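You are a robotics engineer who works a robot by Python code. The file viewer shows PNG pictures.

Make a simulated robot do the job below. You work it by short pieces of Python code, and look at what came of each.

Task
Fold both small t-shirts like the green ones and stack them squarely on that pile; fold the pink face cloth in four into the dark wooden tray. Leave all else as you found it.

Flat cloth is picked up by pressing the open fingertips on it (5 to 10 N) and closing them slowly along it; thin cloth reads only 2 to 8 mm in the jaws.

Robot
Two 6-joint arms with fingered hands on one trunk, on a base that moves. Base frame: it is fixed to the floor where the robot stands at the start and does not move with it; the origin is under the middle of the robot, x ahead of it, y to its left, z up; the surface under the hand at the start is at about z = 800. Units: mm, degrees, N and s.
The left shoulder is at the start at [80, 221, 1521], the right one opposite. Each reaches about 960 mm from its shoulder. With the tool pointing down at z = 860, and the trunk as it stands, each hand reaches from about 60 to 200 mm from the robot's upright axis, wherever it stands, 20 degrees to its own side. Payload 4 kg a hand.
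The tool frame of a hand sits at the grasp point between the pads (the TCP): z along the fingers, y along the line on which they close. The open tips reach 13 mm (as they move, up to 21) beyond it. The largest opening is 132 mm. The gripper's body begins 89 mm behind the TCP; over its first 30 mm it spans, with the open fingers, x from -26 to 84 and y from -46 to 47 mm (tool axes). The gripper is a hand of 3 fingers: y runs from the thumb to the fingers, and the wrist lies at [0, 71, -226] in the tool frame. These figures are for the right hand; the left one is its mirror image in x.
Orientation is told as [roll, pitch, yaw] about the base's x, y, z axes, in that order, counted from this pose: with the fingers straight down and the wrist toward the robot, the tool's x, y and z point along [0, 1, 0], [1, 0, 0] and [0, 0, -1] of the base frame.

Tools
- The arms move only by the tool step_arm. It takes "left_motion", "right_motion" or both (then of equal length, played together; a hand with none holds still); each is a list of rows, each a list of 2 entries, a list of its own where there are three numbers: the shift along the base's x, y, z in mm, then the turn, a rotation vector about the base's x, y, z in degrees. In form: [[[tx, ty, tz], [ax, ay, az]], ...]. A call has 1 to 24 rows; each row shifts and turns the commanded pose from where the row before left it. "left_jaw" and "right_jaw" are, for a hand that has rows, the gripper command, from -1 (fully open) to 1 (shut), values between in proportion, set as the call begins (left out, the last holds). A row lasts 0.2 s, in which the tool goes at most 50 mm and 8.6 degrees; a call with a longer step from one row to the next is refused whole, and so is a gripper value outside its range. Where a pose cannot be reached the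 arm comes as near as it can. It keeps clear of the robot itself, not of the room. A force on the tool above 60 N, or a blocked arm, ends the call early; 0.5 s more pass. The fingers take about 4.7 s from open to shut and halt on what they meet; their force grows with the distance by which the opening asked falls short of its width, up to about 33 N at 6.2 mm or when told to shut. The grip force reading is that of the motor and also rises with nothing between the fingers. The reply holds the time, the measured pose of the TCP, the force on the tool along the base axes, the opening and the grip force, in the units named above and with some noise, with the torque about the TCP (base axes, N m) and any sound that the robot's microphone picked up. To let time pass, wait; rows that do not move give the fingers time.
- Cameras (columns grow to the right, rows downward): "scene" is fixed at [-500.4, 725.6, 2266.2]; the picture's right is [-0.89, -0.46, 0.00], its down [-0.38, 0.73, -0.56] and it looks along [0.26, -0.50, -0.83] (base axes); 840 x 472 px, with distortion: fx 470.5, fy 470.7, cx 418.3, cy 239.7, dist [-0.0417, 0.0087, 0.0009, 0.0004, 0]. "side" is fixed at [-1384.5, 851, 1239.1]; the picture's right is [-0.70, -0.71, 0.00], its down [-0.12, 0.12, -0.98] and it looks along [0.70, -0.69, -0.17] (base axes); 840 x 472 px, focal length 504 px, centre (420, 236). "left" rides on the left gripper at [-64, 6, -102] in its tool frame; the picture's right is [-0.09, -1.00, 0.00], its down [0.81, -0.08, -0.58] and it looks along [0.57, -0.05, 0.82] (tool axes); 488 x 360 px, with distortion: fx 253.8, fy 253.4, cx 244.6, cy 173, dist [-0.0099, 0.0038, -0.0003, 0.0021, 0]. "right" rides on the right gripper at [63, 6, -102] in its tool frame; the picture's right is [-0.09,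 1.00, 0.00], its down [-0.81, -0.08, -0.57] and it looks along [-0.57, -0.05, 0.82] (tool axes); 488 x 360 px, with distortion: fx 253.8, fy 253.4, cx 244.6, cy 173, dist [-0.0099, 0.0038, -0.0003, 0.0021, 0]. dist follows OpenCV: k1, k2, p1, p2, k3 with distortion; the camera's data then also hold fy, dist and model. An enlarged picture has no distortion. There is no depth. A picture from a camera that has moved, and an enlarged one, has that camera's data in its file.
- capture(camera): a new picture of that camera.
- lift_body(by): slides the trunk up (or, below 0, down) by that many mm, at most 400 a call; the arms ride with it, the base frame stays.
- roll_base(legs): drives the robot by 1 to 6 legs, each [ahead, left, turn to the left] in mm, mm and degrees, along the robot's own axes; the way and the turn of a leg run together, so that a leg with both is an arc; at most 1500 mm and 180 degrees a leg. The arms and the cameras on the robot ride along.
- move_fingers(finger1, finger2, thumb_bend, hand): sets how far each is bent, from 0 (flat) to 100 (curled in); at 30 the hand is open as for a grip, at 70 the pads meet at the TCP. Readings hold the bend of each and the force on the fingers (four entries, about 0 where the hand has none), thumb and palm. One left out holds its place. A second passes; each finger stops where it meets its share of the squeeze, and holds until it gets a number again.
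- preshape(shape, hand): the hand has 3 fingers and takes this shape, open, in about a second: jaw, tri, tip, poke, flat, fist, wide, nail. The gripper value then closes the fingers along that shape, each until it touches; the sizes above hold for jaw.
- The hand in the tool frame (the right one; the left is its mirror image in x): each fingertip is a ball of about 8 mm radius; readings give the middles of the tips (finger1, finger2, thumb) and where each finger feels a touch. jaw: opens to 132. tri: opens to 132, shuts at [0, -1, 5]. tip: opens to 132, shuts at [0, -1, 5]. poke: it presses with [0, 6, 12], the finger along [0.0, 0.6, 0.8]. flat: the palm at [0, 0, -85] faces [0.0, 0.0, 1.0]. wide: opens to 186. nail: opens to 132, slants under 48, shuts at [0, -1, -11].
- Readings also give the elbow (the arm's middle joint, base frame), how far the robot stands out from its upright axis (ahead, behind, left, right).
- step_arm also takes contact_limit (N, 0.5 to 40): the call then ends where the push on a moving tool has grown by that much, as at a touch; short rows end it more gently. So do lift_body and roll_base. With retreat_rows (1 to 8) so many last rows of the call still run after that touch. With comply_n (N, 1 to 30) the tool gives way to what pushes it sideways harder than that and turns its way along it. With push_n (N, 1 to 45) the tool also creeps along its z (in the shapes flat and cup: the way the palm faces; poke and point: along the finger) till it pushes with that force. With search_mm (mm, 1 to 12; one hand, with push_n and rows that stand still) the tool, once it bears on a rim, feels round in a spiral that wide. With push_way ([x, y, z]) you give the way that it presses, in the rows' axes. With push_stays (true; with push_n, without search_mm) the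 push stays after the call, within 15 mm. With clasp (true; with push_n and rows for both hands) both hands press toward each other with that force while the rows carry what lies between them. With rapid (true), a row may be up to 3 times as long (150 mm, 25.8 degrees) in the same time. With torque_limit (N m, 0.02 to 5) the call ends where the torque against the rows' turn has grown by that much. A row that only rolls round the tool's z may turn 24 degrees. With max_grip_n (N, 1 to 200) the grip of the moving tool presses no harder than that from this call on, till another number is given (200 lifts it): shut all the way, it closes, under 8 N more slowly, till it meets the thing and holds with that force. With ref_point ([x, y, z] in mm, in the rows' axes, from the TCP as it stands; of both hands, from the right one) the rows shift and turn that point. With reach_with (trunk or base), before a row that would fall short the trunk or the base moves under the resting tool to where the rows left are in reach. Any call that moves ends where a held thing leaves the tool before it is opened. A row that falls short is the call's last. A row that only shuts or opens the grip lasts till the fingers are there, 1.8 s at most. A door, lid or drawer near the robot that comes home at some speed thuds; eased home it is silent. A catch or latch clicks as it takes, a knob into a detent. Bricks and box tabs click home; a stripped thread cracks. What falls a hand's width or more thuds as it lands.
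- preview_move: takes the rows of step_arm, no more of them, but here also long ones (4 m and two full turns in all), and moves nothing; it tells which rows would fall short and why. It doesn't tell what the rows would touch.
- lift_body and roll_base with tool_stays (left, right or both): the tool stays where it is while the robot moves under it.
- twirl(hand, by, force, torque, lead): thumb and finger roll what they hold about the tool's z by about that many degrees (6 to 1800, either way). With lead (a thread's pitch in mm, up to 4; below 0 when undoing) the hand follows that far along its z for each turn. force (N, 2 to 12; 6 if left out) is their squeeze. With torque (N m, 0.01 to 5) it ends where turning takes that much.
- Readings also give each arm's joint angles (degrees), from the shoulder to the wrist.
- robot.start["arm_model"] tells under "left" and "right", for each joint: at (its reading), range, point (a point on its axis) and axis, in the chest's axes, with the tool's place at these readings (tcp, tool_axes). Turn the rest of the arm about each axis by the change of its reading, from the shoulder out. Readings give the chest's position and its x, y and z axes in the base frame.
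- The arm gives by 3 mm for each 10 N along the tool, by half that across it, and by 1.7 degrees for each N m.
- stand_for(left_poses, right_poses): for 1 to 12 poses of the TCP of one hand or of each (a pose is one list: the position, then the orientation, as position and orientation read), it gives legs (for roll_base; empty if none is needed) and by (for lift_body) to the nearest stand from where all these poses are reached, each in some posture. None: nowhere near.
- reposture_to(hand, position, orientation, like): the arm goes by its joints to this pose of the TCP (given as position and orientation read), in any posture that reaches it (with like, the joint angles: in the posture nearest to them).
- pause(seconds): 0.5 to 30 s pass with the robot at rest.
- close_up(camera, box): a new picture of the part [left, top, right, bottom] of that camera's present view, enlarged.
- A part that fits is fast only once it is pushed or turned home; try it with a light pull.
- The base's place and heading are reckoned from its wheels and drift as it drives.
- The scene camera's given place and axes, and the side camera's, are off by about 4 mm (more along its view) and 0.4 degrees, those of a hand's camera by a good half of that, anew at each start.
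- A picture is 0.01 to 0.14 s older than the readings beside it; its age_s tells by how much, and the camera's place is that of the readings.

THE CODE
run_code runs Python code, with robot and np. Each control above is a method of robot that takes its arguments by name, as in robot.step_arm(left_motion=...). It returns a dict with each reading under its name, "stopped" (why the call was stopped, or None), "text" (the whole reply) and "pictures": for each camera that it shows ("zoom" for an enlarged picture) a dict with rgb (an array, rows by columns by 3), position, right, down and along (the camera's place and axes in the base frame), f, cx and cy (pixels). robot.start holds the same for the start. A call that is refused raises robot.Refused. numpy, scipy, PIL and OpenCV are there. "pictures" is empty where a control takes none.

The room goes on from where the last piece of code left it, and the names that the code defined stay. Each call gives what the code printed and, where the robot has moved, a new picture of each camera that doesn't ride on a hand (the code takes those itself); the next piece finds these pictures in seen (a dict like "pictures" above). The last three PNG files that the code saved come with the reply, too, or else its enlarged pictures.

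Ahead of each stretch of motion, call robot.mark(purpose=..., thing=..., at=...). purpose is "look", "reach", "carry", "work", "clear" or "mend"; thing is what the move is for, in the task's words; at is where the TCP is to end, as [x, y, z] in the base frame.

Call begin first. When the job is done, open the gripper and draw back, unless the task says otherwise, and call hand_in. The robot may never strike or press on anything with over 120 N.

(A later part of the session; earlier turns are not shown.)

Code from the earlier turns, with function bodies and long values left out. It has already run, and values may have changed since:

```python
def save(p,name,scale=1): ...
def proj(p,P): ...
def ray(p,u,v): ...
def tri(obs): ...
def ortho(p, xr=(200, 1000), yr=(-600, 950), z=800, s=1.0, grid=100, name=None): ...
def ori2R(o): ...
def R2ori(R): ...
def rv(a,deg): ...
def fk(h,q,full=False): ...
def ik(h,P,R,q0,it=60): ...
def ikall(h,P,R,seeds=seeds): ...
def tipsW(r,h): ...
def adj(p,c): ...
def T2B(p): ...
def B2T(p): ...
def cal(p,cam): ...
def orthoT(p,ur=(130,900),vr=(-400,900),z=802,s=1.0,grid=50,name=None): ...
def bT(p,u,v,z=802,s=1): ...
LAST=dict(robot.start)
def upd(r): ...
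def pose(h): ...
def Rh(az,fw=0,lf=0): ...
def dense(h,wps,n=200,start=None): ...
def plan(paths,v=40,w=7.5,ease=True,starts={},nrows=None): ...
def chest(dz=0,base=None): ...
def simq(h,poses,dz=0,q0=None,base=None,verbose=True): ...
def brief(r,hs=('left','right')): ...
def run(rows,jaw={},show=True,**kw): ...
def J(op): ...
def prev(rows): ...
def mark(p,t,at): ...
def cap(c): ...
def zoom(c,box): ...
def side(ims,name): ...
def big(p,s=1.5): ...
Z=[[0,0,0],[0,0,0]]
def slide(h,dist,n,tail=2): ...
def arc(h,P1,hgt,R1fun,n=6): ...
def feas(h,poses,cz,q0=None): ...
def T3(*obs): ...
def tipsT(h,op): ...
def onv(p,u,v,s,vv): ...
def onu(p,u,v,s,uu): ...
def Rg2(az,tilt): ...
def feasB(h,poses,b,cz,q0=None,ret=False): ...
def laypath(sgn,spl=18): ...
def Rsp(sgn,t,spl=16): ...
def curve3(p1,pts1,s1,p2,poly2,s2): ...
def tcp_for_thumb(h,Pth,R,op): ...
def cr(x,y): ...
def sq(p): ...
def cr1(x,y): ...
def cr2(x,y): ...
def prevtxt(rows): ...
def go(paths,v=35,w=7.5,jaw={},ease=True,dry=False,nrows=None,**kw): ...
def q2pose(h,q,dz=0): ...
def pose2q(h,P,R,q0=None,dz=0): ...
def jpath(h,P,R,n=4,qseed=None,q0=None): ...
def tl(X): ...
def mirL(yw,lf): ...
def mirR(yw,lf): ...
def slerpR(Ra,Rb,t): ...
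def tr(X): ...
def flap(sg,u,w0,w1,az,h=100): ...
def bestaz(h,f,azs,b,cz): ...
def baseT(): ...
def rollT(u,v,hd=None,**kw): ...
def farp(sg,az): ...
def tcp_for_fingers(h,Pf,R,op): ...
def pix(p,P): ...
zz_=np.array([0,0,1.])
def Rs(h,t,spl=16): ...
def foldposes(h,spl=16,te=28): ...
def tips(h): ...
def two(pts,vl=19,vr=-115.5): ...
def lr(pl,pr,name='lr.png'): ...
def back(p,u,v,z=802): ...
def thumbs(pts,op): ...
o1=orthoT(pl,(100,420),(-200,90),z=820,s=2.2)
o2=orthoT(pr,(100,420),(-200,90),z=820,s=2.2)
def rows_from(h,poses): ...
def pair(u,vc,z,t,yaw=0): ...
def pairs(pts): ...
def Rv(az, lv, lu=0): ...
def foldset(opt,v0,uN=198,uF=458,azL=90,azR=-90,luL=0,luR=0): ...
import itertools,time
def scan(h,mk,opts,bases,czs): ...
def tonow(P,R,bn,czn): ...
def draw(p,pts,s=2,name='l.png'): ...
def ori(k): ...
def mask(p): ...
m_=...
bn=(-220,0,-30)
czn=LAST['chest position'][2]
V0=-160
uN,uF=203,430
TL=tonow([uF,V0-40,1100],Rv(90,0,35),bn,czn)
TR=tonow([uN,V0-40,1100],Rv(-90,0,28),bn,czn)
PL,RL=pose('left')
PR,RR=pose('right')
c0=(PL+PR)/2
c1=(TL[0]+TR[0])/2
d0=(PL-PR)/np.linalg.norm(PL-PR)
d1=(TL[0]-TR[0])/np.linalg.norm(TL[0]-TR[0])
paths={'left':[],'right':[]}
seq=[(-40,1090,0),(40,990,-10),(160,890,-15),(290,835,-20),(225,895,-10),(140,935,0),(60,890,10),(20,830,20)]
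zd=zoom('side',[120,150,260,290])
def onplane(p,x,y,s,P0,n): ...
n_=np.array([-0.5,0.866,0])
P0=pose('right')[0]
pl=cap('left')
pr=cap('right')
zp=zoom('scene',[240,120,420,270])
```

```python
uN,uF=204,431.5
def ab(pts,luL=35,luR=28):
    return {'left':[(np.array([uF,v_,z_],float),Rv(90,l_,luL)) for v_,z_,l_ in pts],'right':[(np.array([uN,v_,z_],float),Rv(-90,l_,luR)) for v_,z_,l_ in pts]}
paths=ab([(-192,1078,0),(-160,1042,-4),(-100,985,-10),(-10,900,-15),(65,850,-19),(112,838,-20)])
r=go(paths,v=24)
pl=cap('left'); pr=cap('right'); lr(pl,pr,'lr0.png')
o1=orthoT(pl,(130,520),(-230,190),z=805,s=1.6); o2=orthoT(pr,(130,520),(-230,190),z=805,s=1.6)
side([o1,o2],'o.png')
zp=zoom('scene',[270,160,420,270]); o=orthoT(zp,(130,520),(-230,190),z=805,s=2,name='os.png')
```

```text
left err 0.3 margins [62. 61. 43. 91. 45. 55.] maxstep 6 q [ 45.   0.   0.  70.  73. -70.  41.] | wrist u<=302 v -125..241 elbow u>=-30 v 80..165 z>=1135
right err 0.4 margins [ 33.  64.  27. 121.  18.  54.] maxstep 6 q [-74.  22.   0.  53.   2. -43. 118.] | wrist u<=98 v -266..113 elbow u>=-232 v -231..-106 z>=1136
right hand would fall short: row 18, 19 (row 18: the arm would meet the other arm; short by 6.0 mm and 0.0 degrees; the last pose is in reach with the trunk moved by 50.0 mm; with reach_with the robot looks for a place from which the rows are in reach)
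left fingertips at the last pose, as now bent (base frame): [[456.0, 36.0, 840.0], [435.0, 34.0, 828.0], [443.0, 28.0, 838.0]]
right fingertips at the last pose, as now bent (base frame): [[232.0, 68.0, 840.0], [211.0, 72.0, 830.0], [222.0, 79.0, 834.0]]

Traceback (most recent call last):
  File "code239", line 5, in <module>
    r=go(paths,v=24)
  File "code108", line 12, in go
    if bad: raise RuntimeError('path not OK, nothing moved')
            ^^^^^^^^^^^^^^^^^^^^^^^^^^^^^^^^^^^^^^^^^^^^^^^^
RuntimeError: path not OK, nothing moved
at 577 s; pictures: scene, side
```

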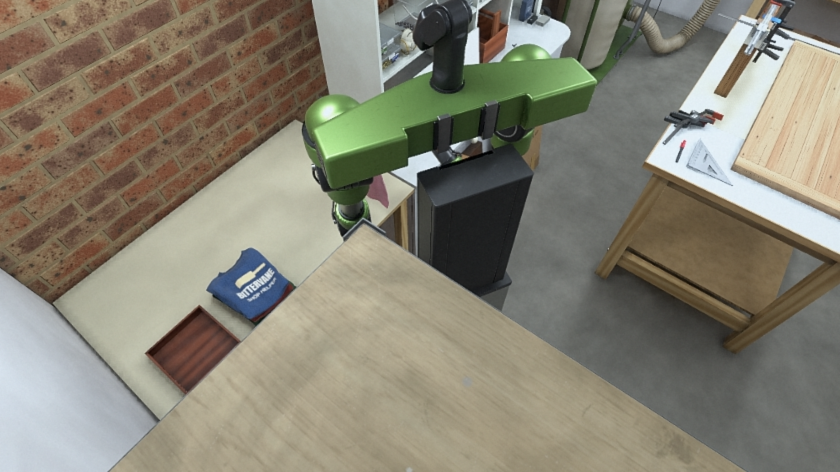

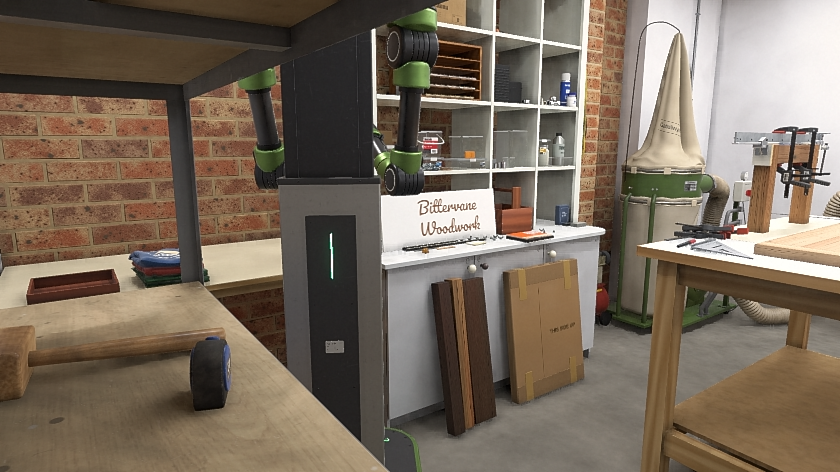

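```python
def ab(pts,luL=35,luR=28):
    return {'left':[(np.array([uF,p[0],p[1]],float),Rv(90,p[2],luL)) for p in pts],'right':[(np.array([uN,p[0],p[1]],float),Rv(-90,p[-1],luR)) for p in pts]}
paths=ab([(-198,1080,0,0),(-172,1044,-4,-2),(-112,985,-10,-5),(-22,900,-15,-8),(52,850,-19,-10),(96,838,-20,-10)])
r=go(paths,v=24)
pl=cap('left'); pr=cap('right'); lr(pl,pr,'lr0.png')
o1=orthoT(pl,(130,520),(-230,190),z=805,s=1.6); o2=orthoT(pr,(130,520),(-230,190),z=805,s=1.6)
side([o1,o2],'o.png')
zp=zoom('scene',[270,160,420,270]); o=orthoT(zp,(130,520),(-230,190),z=805,s=2,name='os.png')
```

```text
left err 0.4 margins [65. 62. 43. 90. 47. 55.] maxstep 6 q [ 42.  -0.   0.  71.  74. -68.  41.] | wrist u<=302 v -127..225 elbow u>=-28 v 79..162 z>=1135
right err 0.3 margins [ 38.  64.  27. 121.  18.  64.] maxstep 5 q [-69.  15.   0.  62.  16. -40. 108.] | wrist u<=98 v -269..60 elbow u>=-237 v -231..-142 z>=1136
t 582.3 stopped: None
  left [430.2  96.2 838.1] az 90 zdir [ 0.57 -0.28 -0.77] F [-3.1  1.4 -2.6] open 0.0 grip 32.9 ff [0.1, 0.1, 0.1, 0.0, 0.1, 0.0]
  right [203.8  96.7 838.5] az -90 zdir [ 0.47 -0.15 -0.87] F [0.9 0.1 0. ] open 0.0 grip 33.0 ff [0.0, 0.1, 0.1, 0.1, 0.0, 0.1]
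at 582 s; pictures: scene, side, lr0.png, o.png, os.png
```

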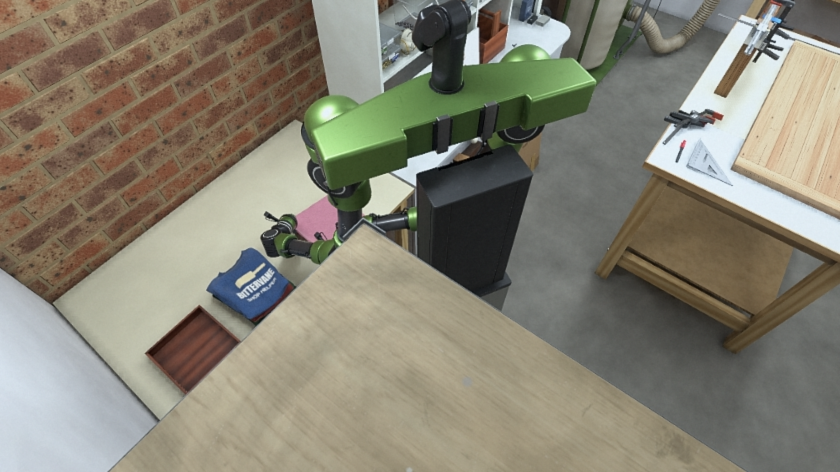

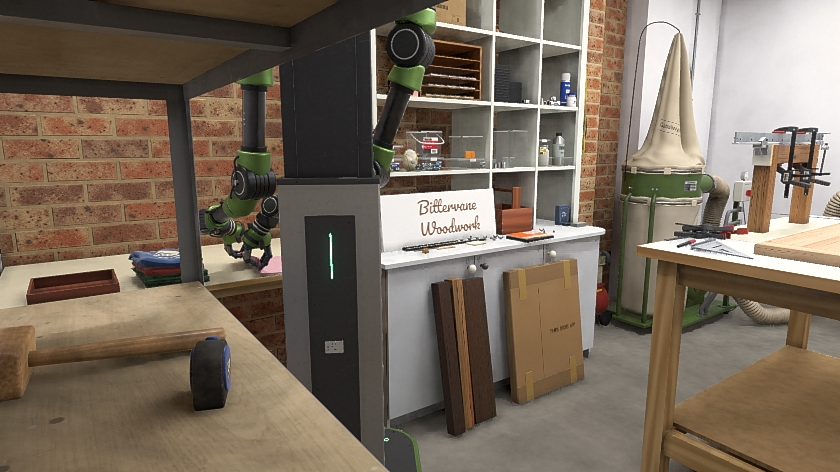

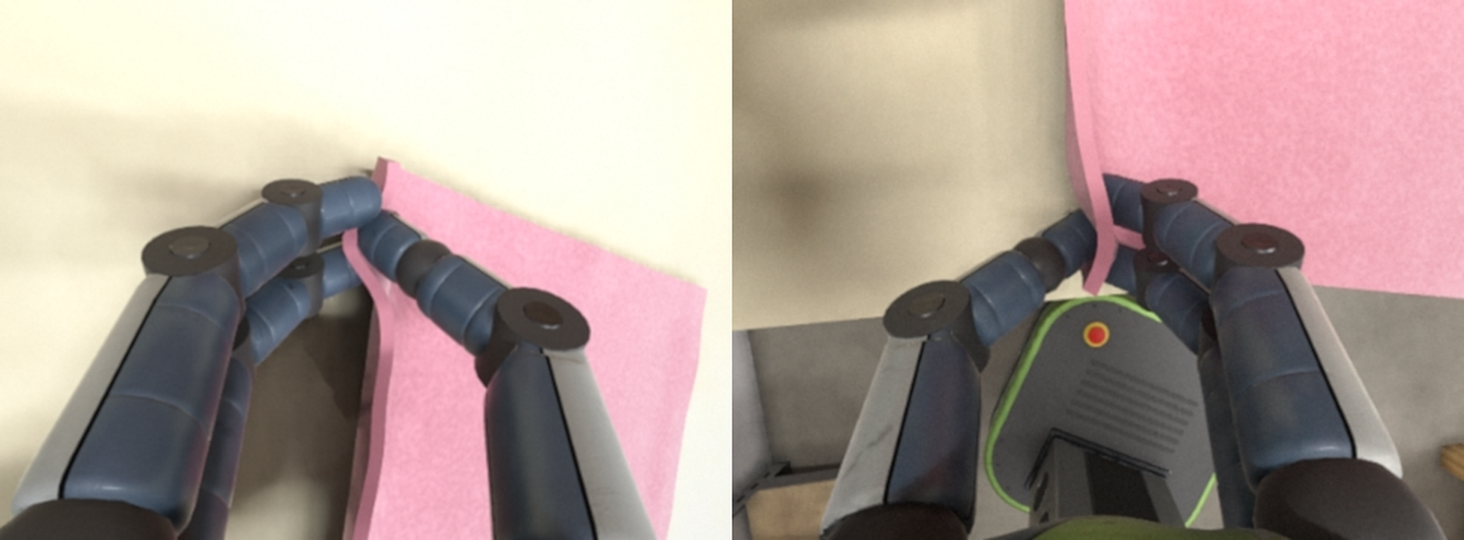

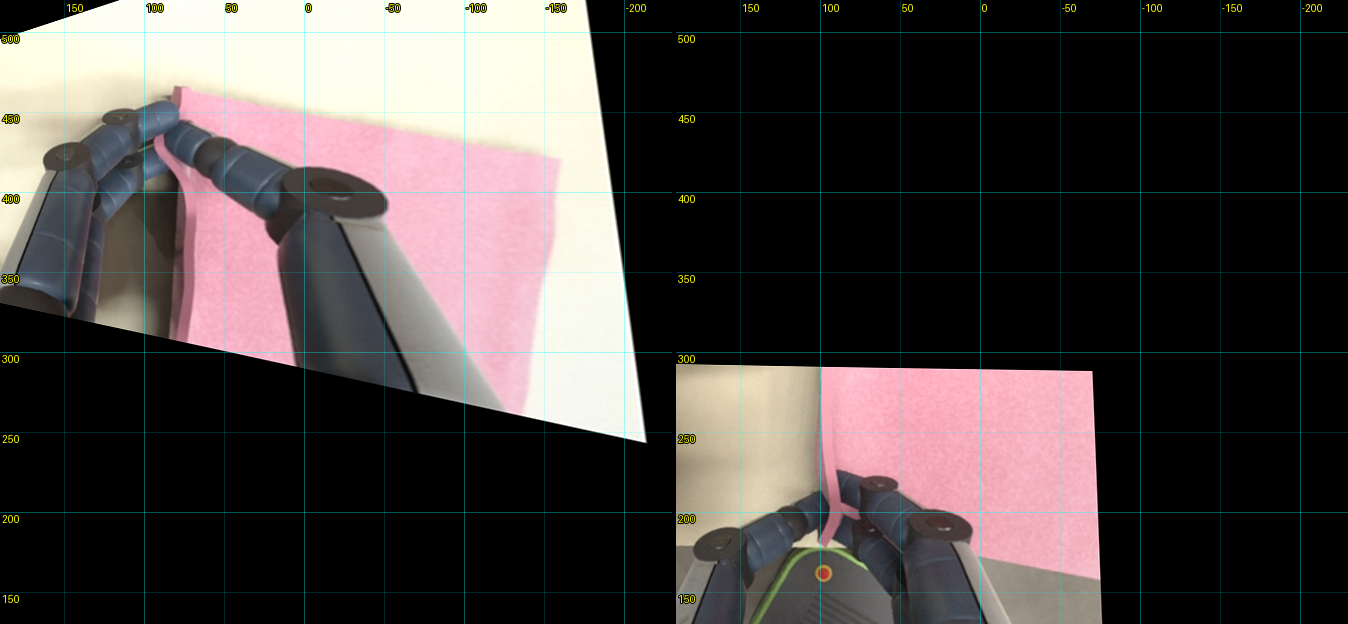

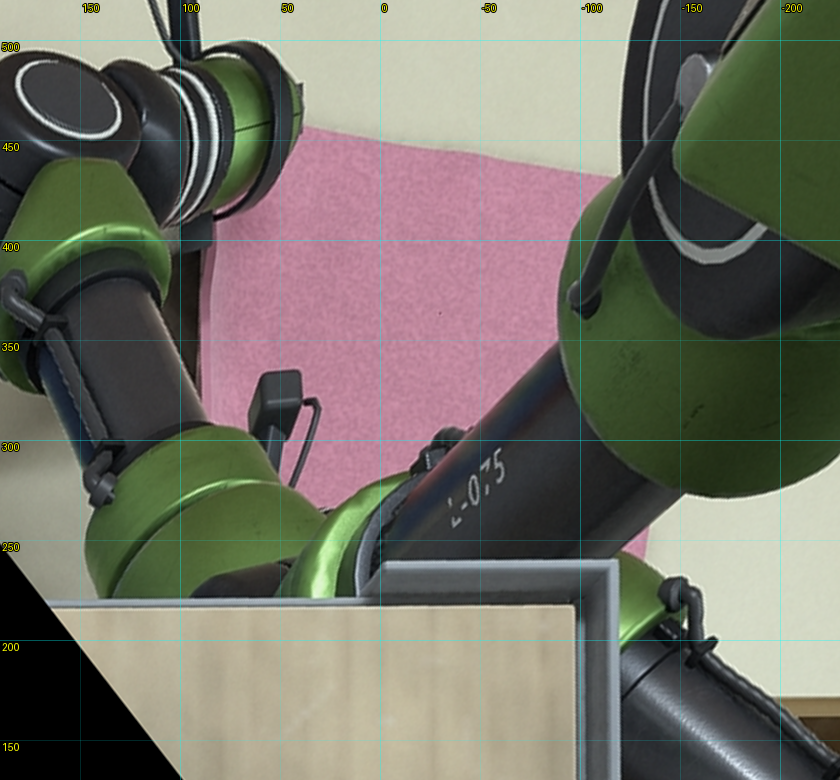

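```python
mark('work','pink face cloth, first fold',[391,-130,830])
es=np.array([0.17,0.985,0]); et=np.array([0.985,-0.17,0]); Dc=np.array([421,-160,0.]); Cc=Dc-276*et
def foldpose(th,sL=25,sR=58,zend=830):
    k=th/180; c_=np.cos(np.radians(th)); s_=np.sin(np.radians(th))
    z0=838+(zend-838)*k
    PL_=Dc-34.6*et+es*((253.7+sL)/2+(253.7-sL)/2*c_)+[0,0,z0+88*s_]
    PR_=Cc+18.5*et+es*((216+sR)/2+(216-sR)/2*c_)+[0,0,z0+62*s_]
    return (PL_,rv(zz_,-12*k)@Rv(90,-20+44*k,35)),(PR_,rv(zz_,-12*k)@Rv(-90,-10+34*k,28))
ps=[foldpose(t_) for t_ in (25,55,90,125,150,168)]
paths={'left':[p[0] for p in ps],'right':[p[1] for p in ps]}
for a,b in ps: print(np.round(a[0]),np.round(b[0]),round(np.linalg.norm(a[0]-b[0])))
go(paths,v=20,dry=True)
```

```text
[428.  85. 874.] [203.  89. 863.] 226
[422.  48. 908.] [198.  63. 886.] 225
[411. -17. 922.] [191.  19. 896.] 224
[399. -81. 905.] [183. -26. 883.] 225
[ 394. -114.  875.] [179. -49. 862.] 225
[ 392. -127.  849.] [178. -57. 843.] 225
left err 0.4 margins [66. 59. 49. 93. 47. 75.] maxstep 6 q [-10.   4.   0.  76.   9. -46.  97.] | wrist u<=302 v -102..220 elbow u>=-44 v 113..162 z>=1135
right err 0.5 margins [38. 59. 57. 90. 70. 65.] maxstep 6 q [-40.  -7.   0.  80.  74. -44.  62.] | wrist u<=97 v -173..57 elbow u>=-267 v -225..-145 z>=1135
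ok 16 rows
at 582 s; pictures: scene, side
```

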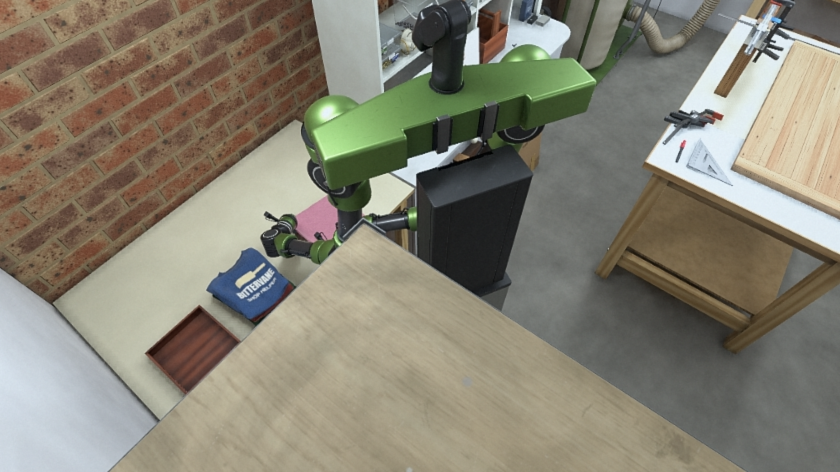

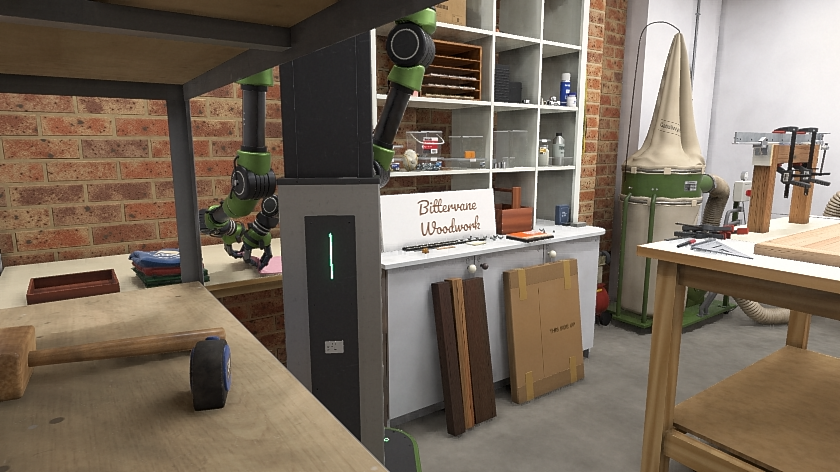

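```python
r=go(paths,v=20)
pl=cap('left'); pr=cap('right'); lr(pl,pr,'lr0.png')
o1=orthoT(pl,(110,500),(-230,90),z=806,s=2); o2=orthoT(pr,(110,500),(-230,90),z=806,s=2)
side([o1,o2],'o.png')
zp=zoom('scene',[270,160,420,270]); o=orthoT(zp,(110,500),(-230,90),z=808,s=2,name='os.png')
```

```text
left err 0.4 margins [66. 59. 49. 93. 47. 75.] maxstep 6 q [-10.   4.   0.  76.   9. -46.  97.] | wrist u<=302 v -102..220 elbow u>=-44 v 113..162 z>=1135
right err 0.5 margins [38. 59. 57. 90. 70. 65.] maxstep 6 q [-40.  -7.   0.  80.  74. -44.  62.] | wrist u<=97 v -173..57 elbow u>=-267 v -225..-145 z>=1135
t 586.3 stopped: None
  left [ 391.4 -128.8  849.9] az 79 zdir [ 0.62  0.17 -0.76] F [-2.2  1.6 -1.3] open 0.0 grip 32.7 ff [0.0, 0.0, 0.0, 0.1, 0.0, 0.0]
  right [176.7 -58.1 843.1] az -101 zdir [ 0.52  0.23 -0.82] F [ 1.1 -0.5 -0.2] open 0.0 grip 32.6 ff [0.0, 0.0, 0.0, 0.0, 0.0, 0.1]
at 586 s; pictures: scene, side, lr0.png, o.png, os.png
```

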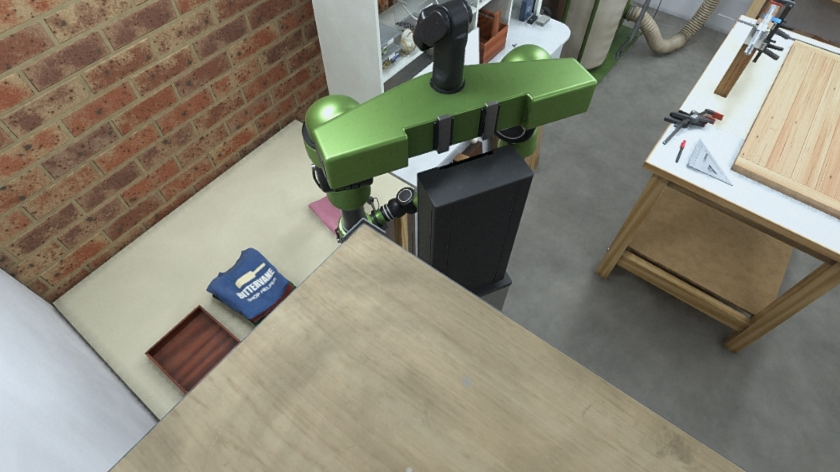

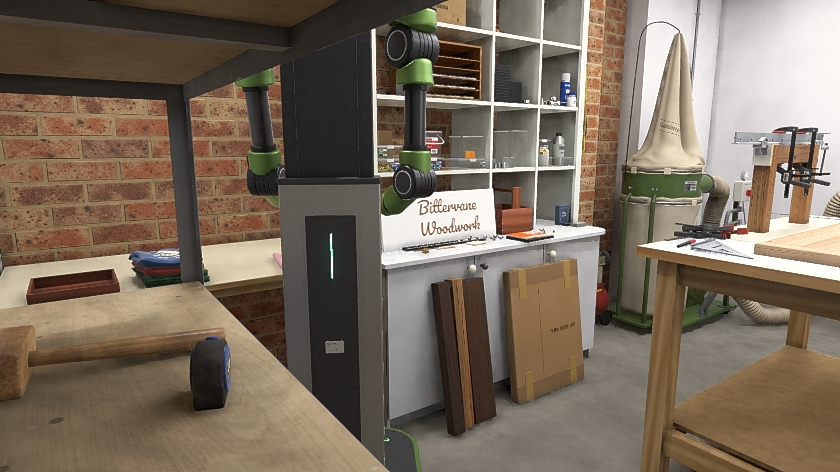

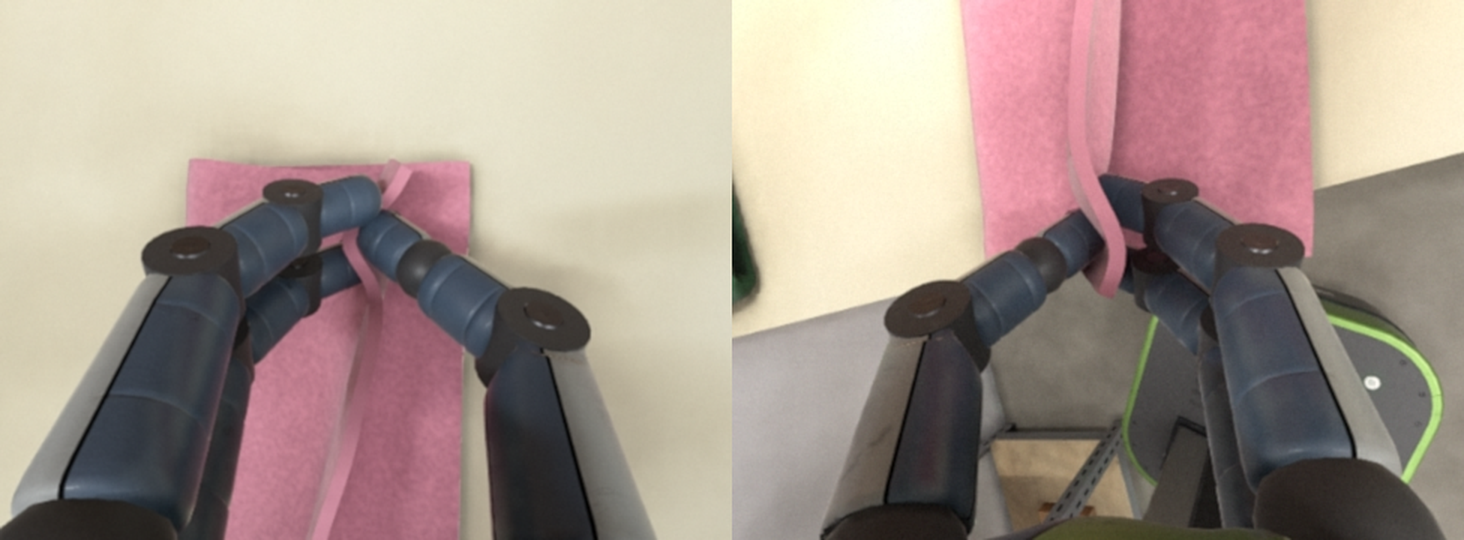

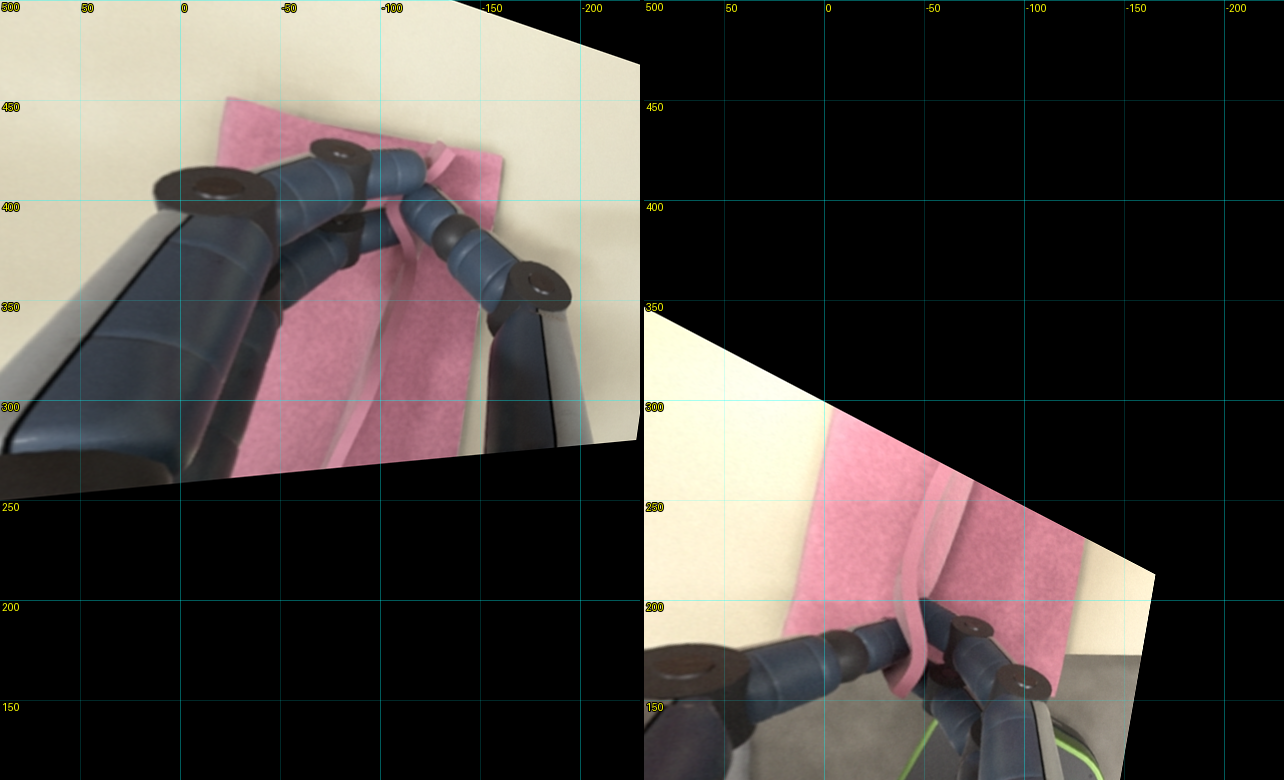

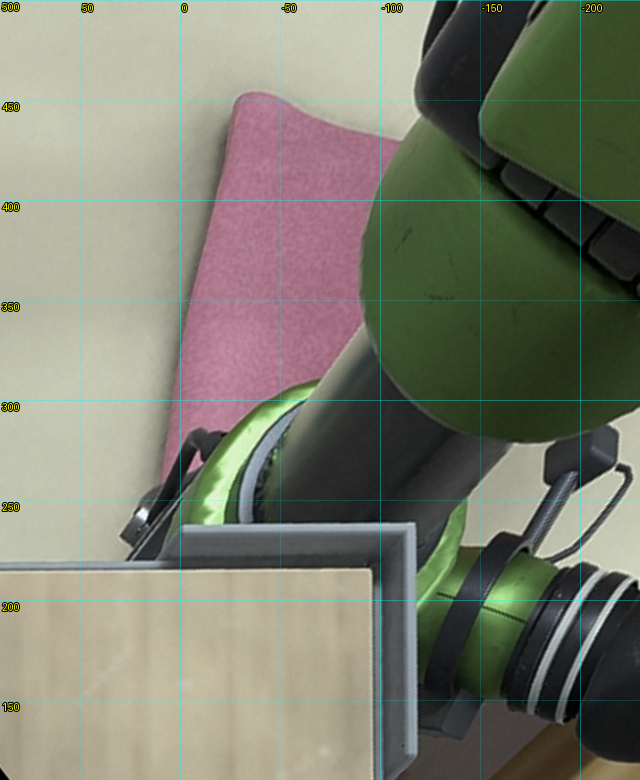

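```python
PL,RL=pose('left'); PR,RR=pose('right')
paths={'left':[(np.array([389,-141,831.]),RL)],'right':[(np.array([175,-68,833.]),RR)]}
r=go(paths,v=8)
pl0=cap('left'); pr0=cap('right'); lr(pl0,pr0,'lr0.png')
mark('clear','pink face cloth',[385,-165,900])
r=run({'left':[Z],'right':[Z]},jaw={'left':J(20),'right':J(20)})
PL,RL=pose('left'); PR,RR=pose('right')
paths={'left':[(PL-es*6+[0,0,14],RL),(PL-es*14+[0,0,40],RL),(PL-es*10+[0,0,80],RL)],'right':[(PR-es*10+[0,0,14],RR),(PR-es*26+[0,0,40],RR),(PR-es*26+[0,0,80],RR)]}
r=go(paths,v=16)
pl=cap('left'); pr=cap('right'); lr(pl,pr,'lr.png')
o1=orthoT(pl,(110,500),(-230,90),z=810,s=2); o2=orthoT(pr,(110,500),(-230,90),z=810,s=2)
side([o1,o2],'o.png')
```

```text
left err 0.1 margins [ 95.  71.  68. 155.  70.  74.] maxstep 2 q [-12.   6.   0.  70.   9. -42.  98.] | wrist u<=263 v -114..-103 elbow u>=13 v 102..111 z>=1141
right err 0.1 margins [ 67.  59.  67.  89.  70. 111.] maxstep 1 q [-38.  -7.   0.  78.  75. -45.  59.] | wrist u<=45 v -183..-175 elbow u>=-267 v -226..-226 z>=1135
t 587.5 stopped: None
  left [ 389.1 -140.6  830.8] az 79 zdir [ 0.62  0.17 -0.76] F [-2.5  1.9 -1.1] open 0.0 grip 33.0 ff [0.1, 0.1, 0.0, 0.0, 0.1, 0.0]
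  right [175.2 -67.5 832.8] az -101 zdir [ 0.52  0.23 -0.82] F [ 1.7 -0.4  0.4] open 0.0 grip 33.3 ff [0.1, 0.0, 0.0, 0.2, 0.1, 0.0]
t 588.8 stopped: None
  left [ 389.2 -141.1  830.4] az 79 zdir [ 0.62  0.17 -0.76] F [-1.3  1.2 -1.4] open 21.6 grip 0.0 ff [0.0, 0.0, 0.0, 0.0, 0.1, 0.0]
  right [175.  -68.3 833.1] az -102 zdir [ 0.52  0.23 -0.82] F [-0.4  0.4  0.2] open 20.2 grip 0.1 ff [0.0, 0.0, 0.0, 0.0, 0.0, 0.0]
left err 0.3 margins [ 94.  70.  61. 156.  60.  70.] maxstep 3 q [-13.   4.   0.  86.   6. -55. 102.] | wrist u<=261 v -127..-117 elbow u>=9 v 102..110 z>=1141
right err 0.4 margins [70. 55. 50. 90. 61. 98.] maxstep 3 q [-33. -11.   0.  97.  65. -54.  74.] | wrist u<=43 v -209..-188 elbow u>=-298 v -227..-227 z>=1135
t 590.6 stopped: None
  left [ 387.5 -151.2  910.7] az 79 zdir [ 0.62  0.17 -0.76] F [-0.8  1.1 -1.4] open 21.6 grip 0.1 ff [0.0, 0.0, 0.1, 0.1, 0.1, 0.0]
  right [170.3 -93.6 913.1] az -102 zdir [ 0.52  0.23 -0.82] F [-0.4 -0.1 -0.5] open 19.9 grip 0.1 ff [0.1, 0.0, 0.0, 0.0, 0.0, 0.1]
at 591 s; pictures: scene, side, lr0.png, lr.png, o.png
```

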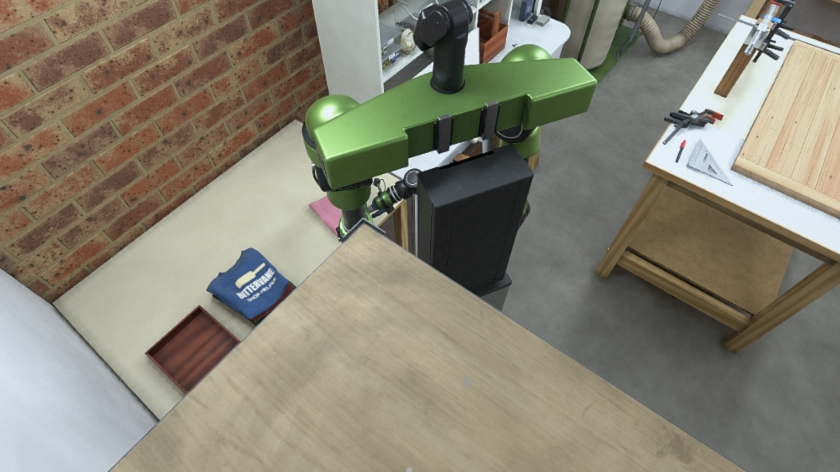

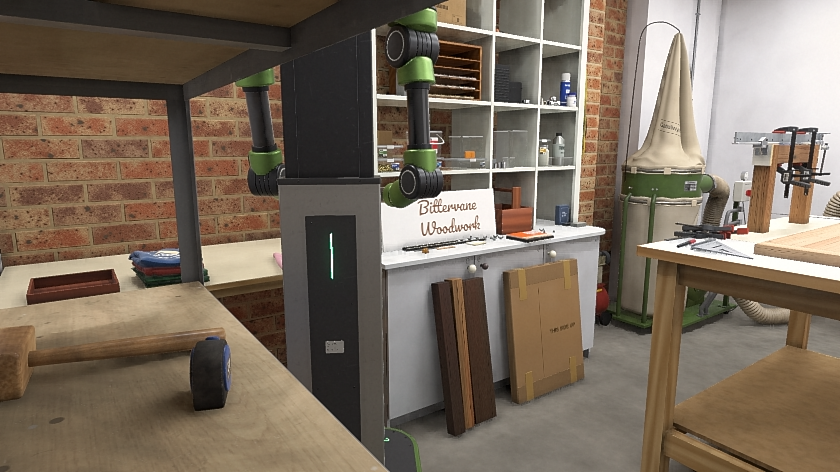

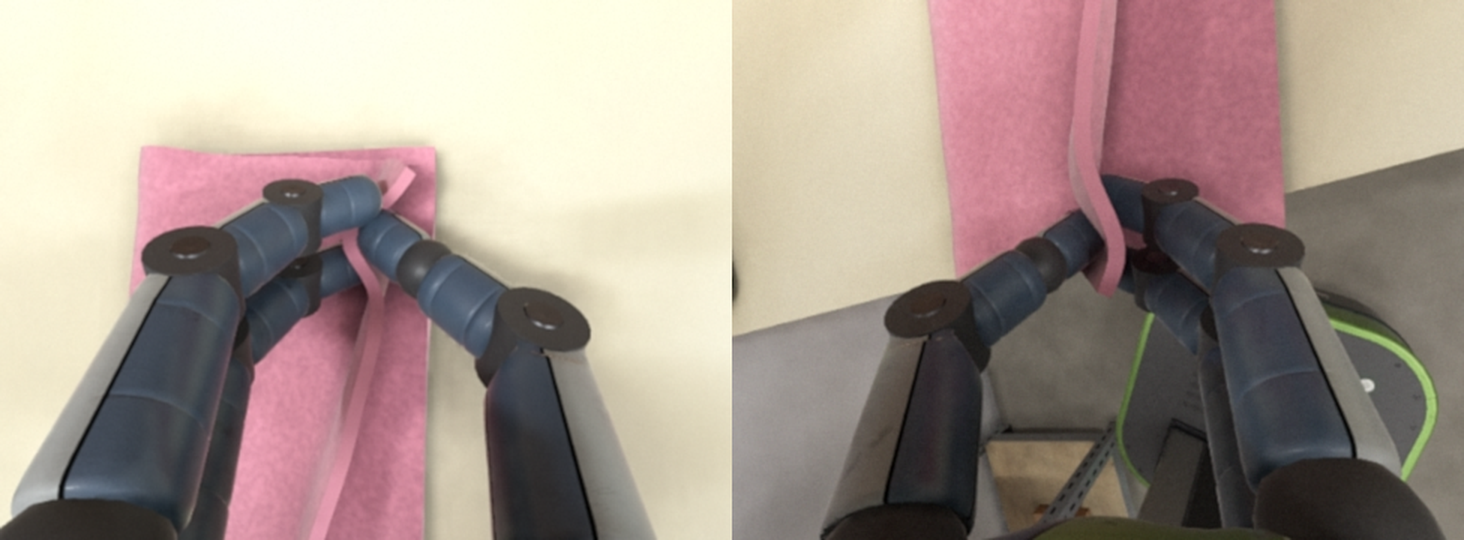

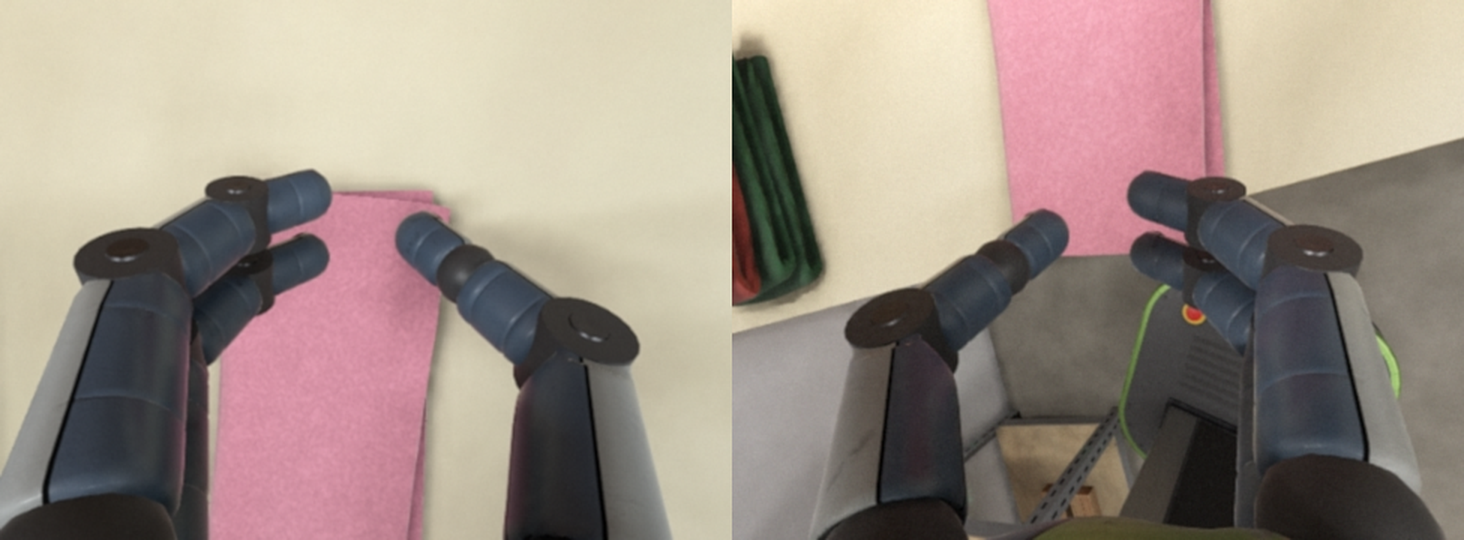

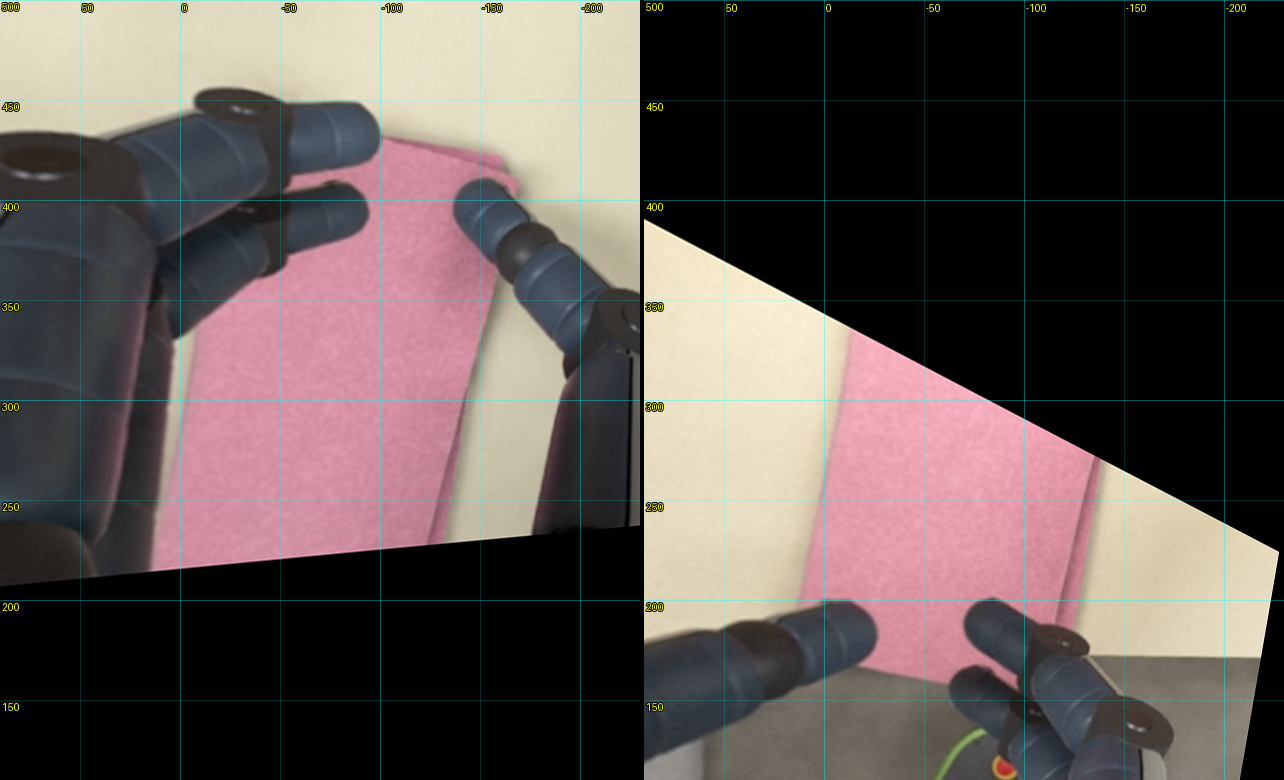

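```python
def Ry(yaw,t): return rv(zz_,yaw)@Rh(0,t,0)
gp=[(np.array([160,-47,870.]),Ry(-10,45)),(np.array([160,-47,797.]),Ry(-10,42)),(np.array([140,-45,797.]),Ry(-10,42)),(np.array([158,-47,810.]),Ry(-10,60)),(np.array([200,-50,950.]),Ry(-10,60)),(np.array([250,-50,1100.]),Ry(-10,62))]
t0=time.time(); out=[]
for b_ in [(-215,2,-30),(-215,2,0),(-215,2,15),(-260,0,0),(-260,-60,0),(-260,-60,15),(-260,-120,0),(-220,-120,15),(-220,-60,25),(-300,0,0)]:
    print(b_,[(cz,None if (m_:=feasB('left',gp,b_,cz)) is None else round(m_)) for cz in (1512,1545,1575)])
tp=[(385,1110,55),(380,1070,55),(330,1020,55),(240,950,55),(225,930,50),(290,915,40),(345,865,32),(355,835,28),(385,850,42)]
for b_ in itertools.product((-160,-100,-40,10),(100,200,300,400),(0,25,50,70)):
    dpost=np.hypot(b_[0]+333,b_[1]-380) if b_[1]<380 else b_[0]+333
    if dpost<335: continue
    for cz in (1470,1512,1560):
        m_=feasB('left',[(np.array([u_,628,z_],float),Ry(0,t_)) for u_,z_,t_ in tp],b_,cz)
        if m_ is not None: out.append((round(m_),b_,cz))
out.sort(key=lambda t:-t[0]); print(time.time()-t0,out[:15])
```

```text
(-215, 2, -30) [(1512, 1), (1545, 5), (1575, 10)]
(-215, 2, 0) [(1512, 14), (1545, 20), (1575, 25)]
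(-215, 2, 15) [(1512, 16), (1545, 21), (1575, 26)]
(-260, 0, 0) [(1512, 15), (1545, 21), (1575, 26)]
(-260, -60, 0) [(1512, 16), (1545, 20), (1575, 24)]
(-260, -60, 15) [(1512, 18), (1545, 23), (1575, 28)]
(-260, -120, 0) [(1512, 11), (1545, 16), (1575, 20)]
(-220, -120, 15) [(1512, 15), (1545, 19), (1575, 23)]
(-220, -60, 25) [(1512, 18), (1545, 23), (1575, 28)]
(-300, 0, 0) [(1512, 17), (1545, 22), (1575, 26)]
1.9426233768463135 [(16, (10, 400, 70), 1560), (14, (10, 200, 50), 1560), (14, (10, 300, 50), 1560), (14, (10, 400, 50), 1560), (12, (-40, 100, 25), 1560), (12, (-40, 200, 25), 1560), (11, (-100, 100, 0), 1560), (11, (10, 200, 25), 1560), (10, (-40, 200, 0), 1560), (10, (10, 100, 25), 1560), (10, (10, 300, 25), 1560), (9, (-40, 200, 50), 1512), (9, (10, 200, 0), 1560), (9, (10, 300, 70), 1512), (8, (-100, 100, 25), 1512)]
at 591 s; pictures: none, as the robot has not moved
```

```python
b0=tuple(baseT())
for p_ in gp+[(np.array([330,-50,1100.]),Ry(-10,62))]:
    m_=feasB('left',[p_],b0,1570,ret=True); print(np.round(p_[0]),None if m_ is None else (round(m_[0]),m_[1][0],m_[1][1]))
for b_ in ((10,220,45),(0,260,50),(-20,160,35)):
  print(b_)
  for u_,z_,t_ in tp:
    m_=feasB('left',[(np.array([u_,628,z_],float),Ry(0,t_))],b_,1570,ret=True); print('  ',u_,z_,t_,None if m_ is None else (round(m_[0]),m_[1][0],m_[1][1]))
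```

```text
[160. -47. 870.] (42, array([-35., -24.,   0.,  98.,  -4., -71.,  56.]), array([ -83.,  259., 1213.]))
[160. -47. 797.] (48, array([-32., -18.,   0.,  81.,  -2., -62.,  53.]), array([ -70.,  224., 1203.]))
[140. -45. 797.] (46, array([-37., -20.,   0.,  82.,  -2., -61.,  58.]), array([ -67.,  235., 1205.]))
[158. -47. 810.] (40, array([-49., -20.,   0.,  76., -24., -52.,  84.]), array([ -49.,  241., 1205.]))
[200. -50. 950.] (32, array([-36., -28.,   0., 108., -18., -70.,  61.]), array([ -88.,  281., 1221.]))
[ 250.  -50. 1100.] (9, array([-25., -26.,   0., 131., -15., -89.,  43.]), array([-107.,  259., 1217.]))
[ 330.  -50. 1100.] (15, array([-11., -17.,   0., 125., -11., -89.,  29.]), array([ -89.,  200., 1201.]))
(10, 220, 45)
   385 1110 55 (15, array([ -14.,    2.,    0.,  111.,    8., -100.,  -28.]), array([ -43.,  461., 1197.]))
   380 1070 55 (21, array([-14.,   0.,   0., 106.,   8., -94., -30.]), array([ -55.,  454., 1196.]))
   330 1020 55 (29, array([-10.,  -7.,   0., 106.,   9., -86., -35.]), array([ -95.,  429., 1194.]))
   240 950 55 (38, array([  2., -17.,   0., 102.,  11., -76., -48.]), array([-137.,  382., 1200.]))
   225 930 50 (37, array([  1., -16.,   0., 101.,   7., -78., -47.]), array([-135.,  384., 1200.]))
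   290 915 40 (29, array([-11.,  -5.,   0.,  91.,   0., -86., -34.]), array([ -81.,  438., 1194.]))
   345 865 32 (31, array([-18.,   9.,   0.,  68.,  -4., -84., -27.]), array([  -3.,  478., 1206.]))
   355 835 28 (29, array([-19.,  15.,   0.,  55.,  -5., -81., -25.]), array([  33.,  493., 1219.]))
   385 850 42 (34, array([-18.,  11.,   0.,  60.,   1., -70., -28.]), array([   9.,  484., 1210.]))
(0, 260, 50)
   385 1110 55 (16, array([-25.,   4.,   0., 109.,   6., -99., -23.]), array([ -59.,  491., 1199.]))
   380 1070 55 (22, array([-25.,   2.,   0., 105.,   6., -93., -24.]), array([ -72.,  485., 1197.]))
   330 1020 55 (30, array([-22.,  -6.,   0., 104.,   7., -85., -28.]), array([-117.,  464., 1194.]))
   240 950 55 (38, array([-12., -17.,   0., 102.,  10., -74., -39.]), array([-172.,  421., 1200.]))
   225 930 50 (38, array([-13., -16.,   0., 101.,   6., -77., -38.]), array([-170.,  423., 1200.]))
   290 915 40 (29, array([-23.,  -3.,   0.,  89.,   0., -86., -27.]), array([-102.,  472., 1194.]))
   345 865 32 (31, array([-28.,  11.,   0.,  65.,  -3., -84., -22.]), array([ -15.,  506., 1210.]))
   355 835 28 (25, array([-29.,  18.,   0.,  51.,  -4., -80., -20.]), array([  26.,  519., 1226.]))
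   385 850 42 (31, array([-28.,  13.,   0.,  57.,   1., -69., -22.]), array([  -0.,  512., 1215.]))
(-20, 160, 35)
   385 1110 55 (14, array([   2.,    5.,    0.,  108.,    9., -101.,  -34.]), array([ -23.,  430., 1200.]))
   380 1070 55 (21, array([  2.,   3.,   0., 103.,   9., -94., -36.]), array([ -34.,  422., 1198.]))
   330 1020 55 (28, array([  7.,  -4.,   0., 102.,  10., -87., -42.]), array([ -69.,  397., 1194.]))
   240 950 55 (37, array([ 19., -12.,   0.,  99.,  12., -78., -56.]), array([-104.,  353., 1196.]))
   225 930 50 (36, array([ 19., -12.,   0.,  97.,   8., -79., -55.]), array([-102.,  356., 1196.]))
   290 915 40 (29, array([  6.,  -1.,   0.,  87.,  -0., -86., -41.]), array([ -57.,  407., 1195.]))
   345 865 32 (32, array([ -2.,  12.,   0.,  65.,  -4., -83., -33.]), array([  15.,  450., 1211.]))
   355 835 28 (24, array([ -3.,  18.,   0.,  50.,  -6., -79., -30.]), array([  52.,  468., 1227.]))
   385 850 42 (30, array([ -2.,  14.,   0.,  56.,   1., -69., -34.]), array([  28.,  458., 1217.]))
at 591 s; pictures: none, as the robot has not moved
```

```python
mark('reach','pink face cloth near end',[160,-47,870])
r=robot.lift_body(by=58); upd(r)
PL,RL=pose('left'); PR,RR=pose('right')
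RP=rv(zz_,-25)@Rv(-90,0,35); PRp=np.array([20,-410,1040.])
RG=Ry(-10,45); PG=np.array([160,-47,868.])
paths={'left':[(PL+(PG-PL)*np.array(k_),slerpR(RL,RG,s_)) for k_,s_ in (((0.15,0.3,0.05),0.3),((0.6,0.75,0.3),0.75),((1,1,1),1))],
       'right':[(PR+(PRp-PR)*k_,slerpR(RR,RP,k_)) for k_ in (0.45,0.85,1)]}
r=go(paths,v=40,jaw={'left':J(50),'right':J(50)})
pl=cap('left'); save(pl,'l.png',2)
o1=orthoT(pl,(110,500),(-230,90),z=810,s=2); 
zp=zoom('scene',[270,160,420,270]); o2=orthoT(zp,(110,500),(-230,90),z=810,s=2); side([o1,o2],'o.png')
```

```text
left err 0.3 margins [ 74.  43.  43. 156.  39.  73.] maxstep 6 q [-33. -23.   0.  97.  -4. -71.  55.] | wrist u<=259 v -120..-28 elbow u>=-93 v 112..256 z>=1193
right err 0.4 margins [ 76.  42.  26. 101.  23.  98.] maxstep 6 q [ 25. -23.   0. 121.  51. -92.  52.] | wrist u<=29 v -419..-222 elbow u>=-362 v -226..-136 z>=1196
t 595.5 stopped: None
  left [159.1 -46.  868.7] az -10 zdir [ 0.7  -0.12 -0.7 ] F [-0.1  1.1  0.2] open 50.2 grip 0.0 ff [0.0, 0.0, 0.1, 0.0, 0.1, 0.0]
  right [  19.5 -409.1 1040.4] az -115 zdir [ 0.52 -0.24 -0.82] F [ 0.   0.4 -0.2] open 49.5 grip 0.1 ff [0.0, 0.0, 0.1, 0.1, 0.0, 0.0]
at 596 s; pictures: scene, side, l.png, o.png
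```

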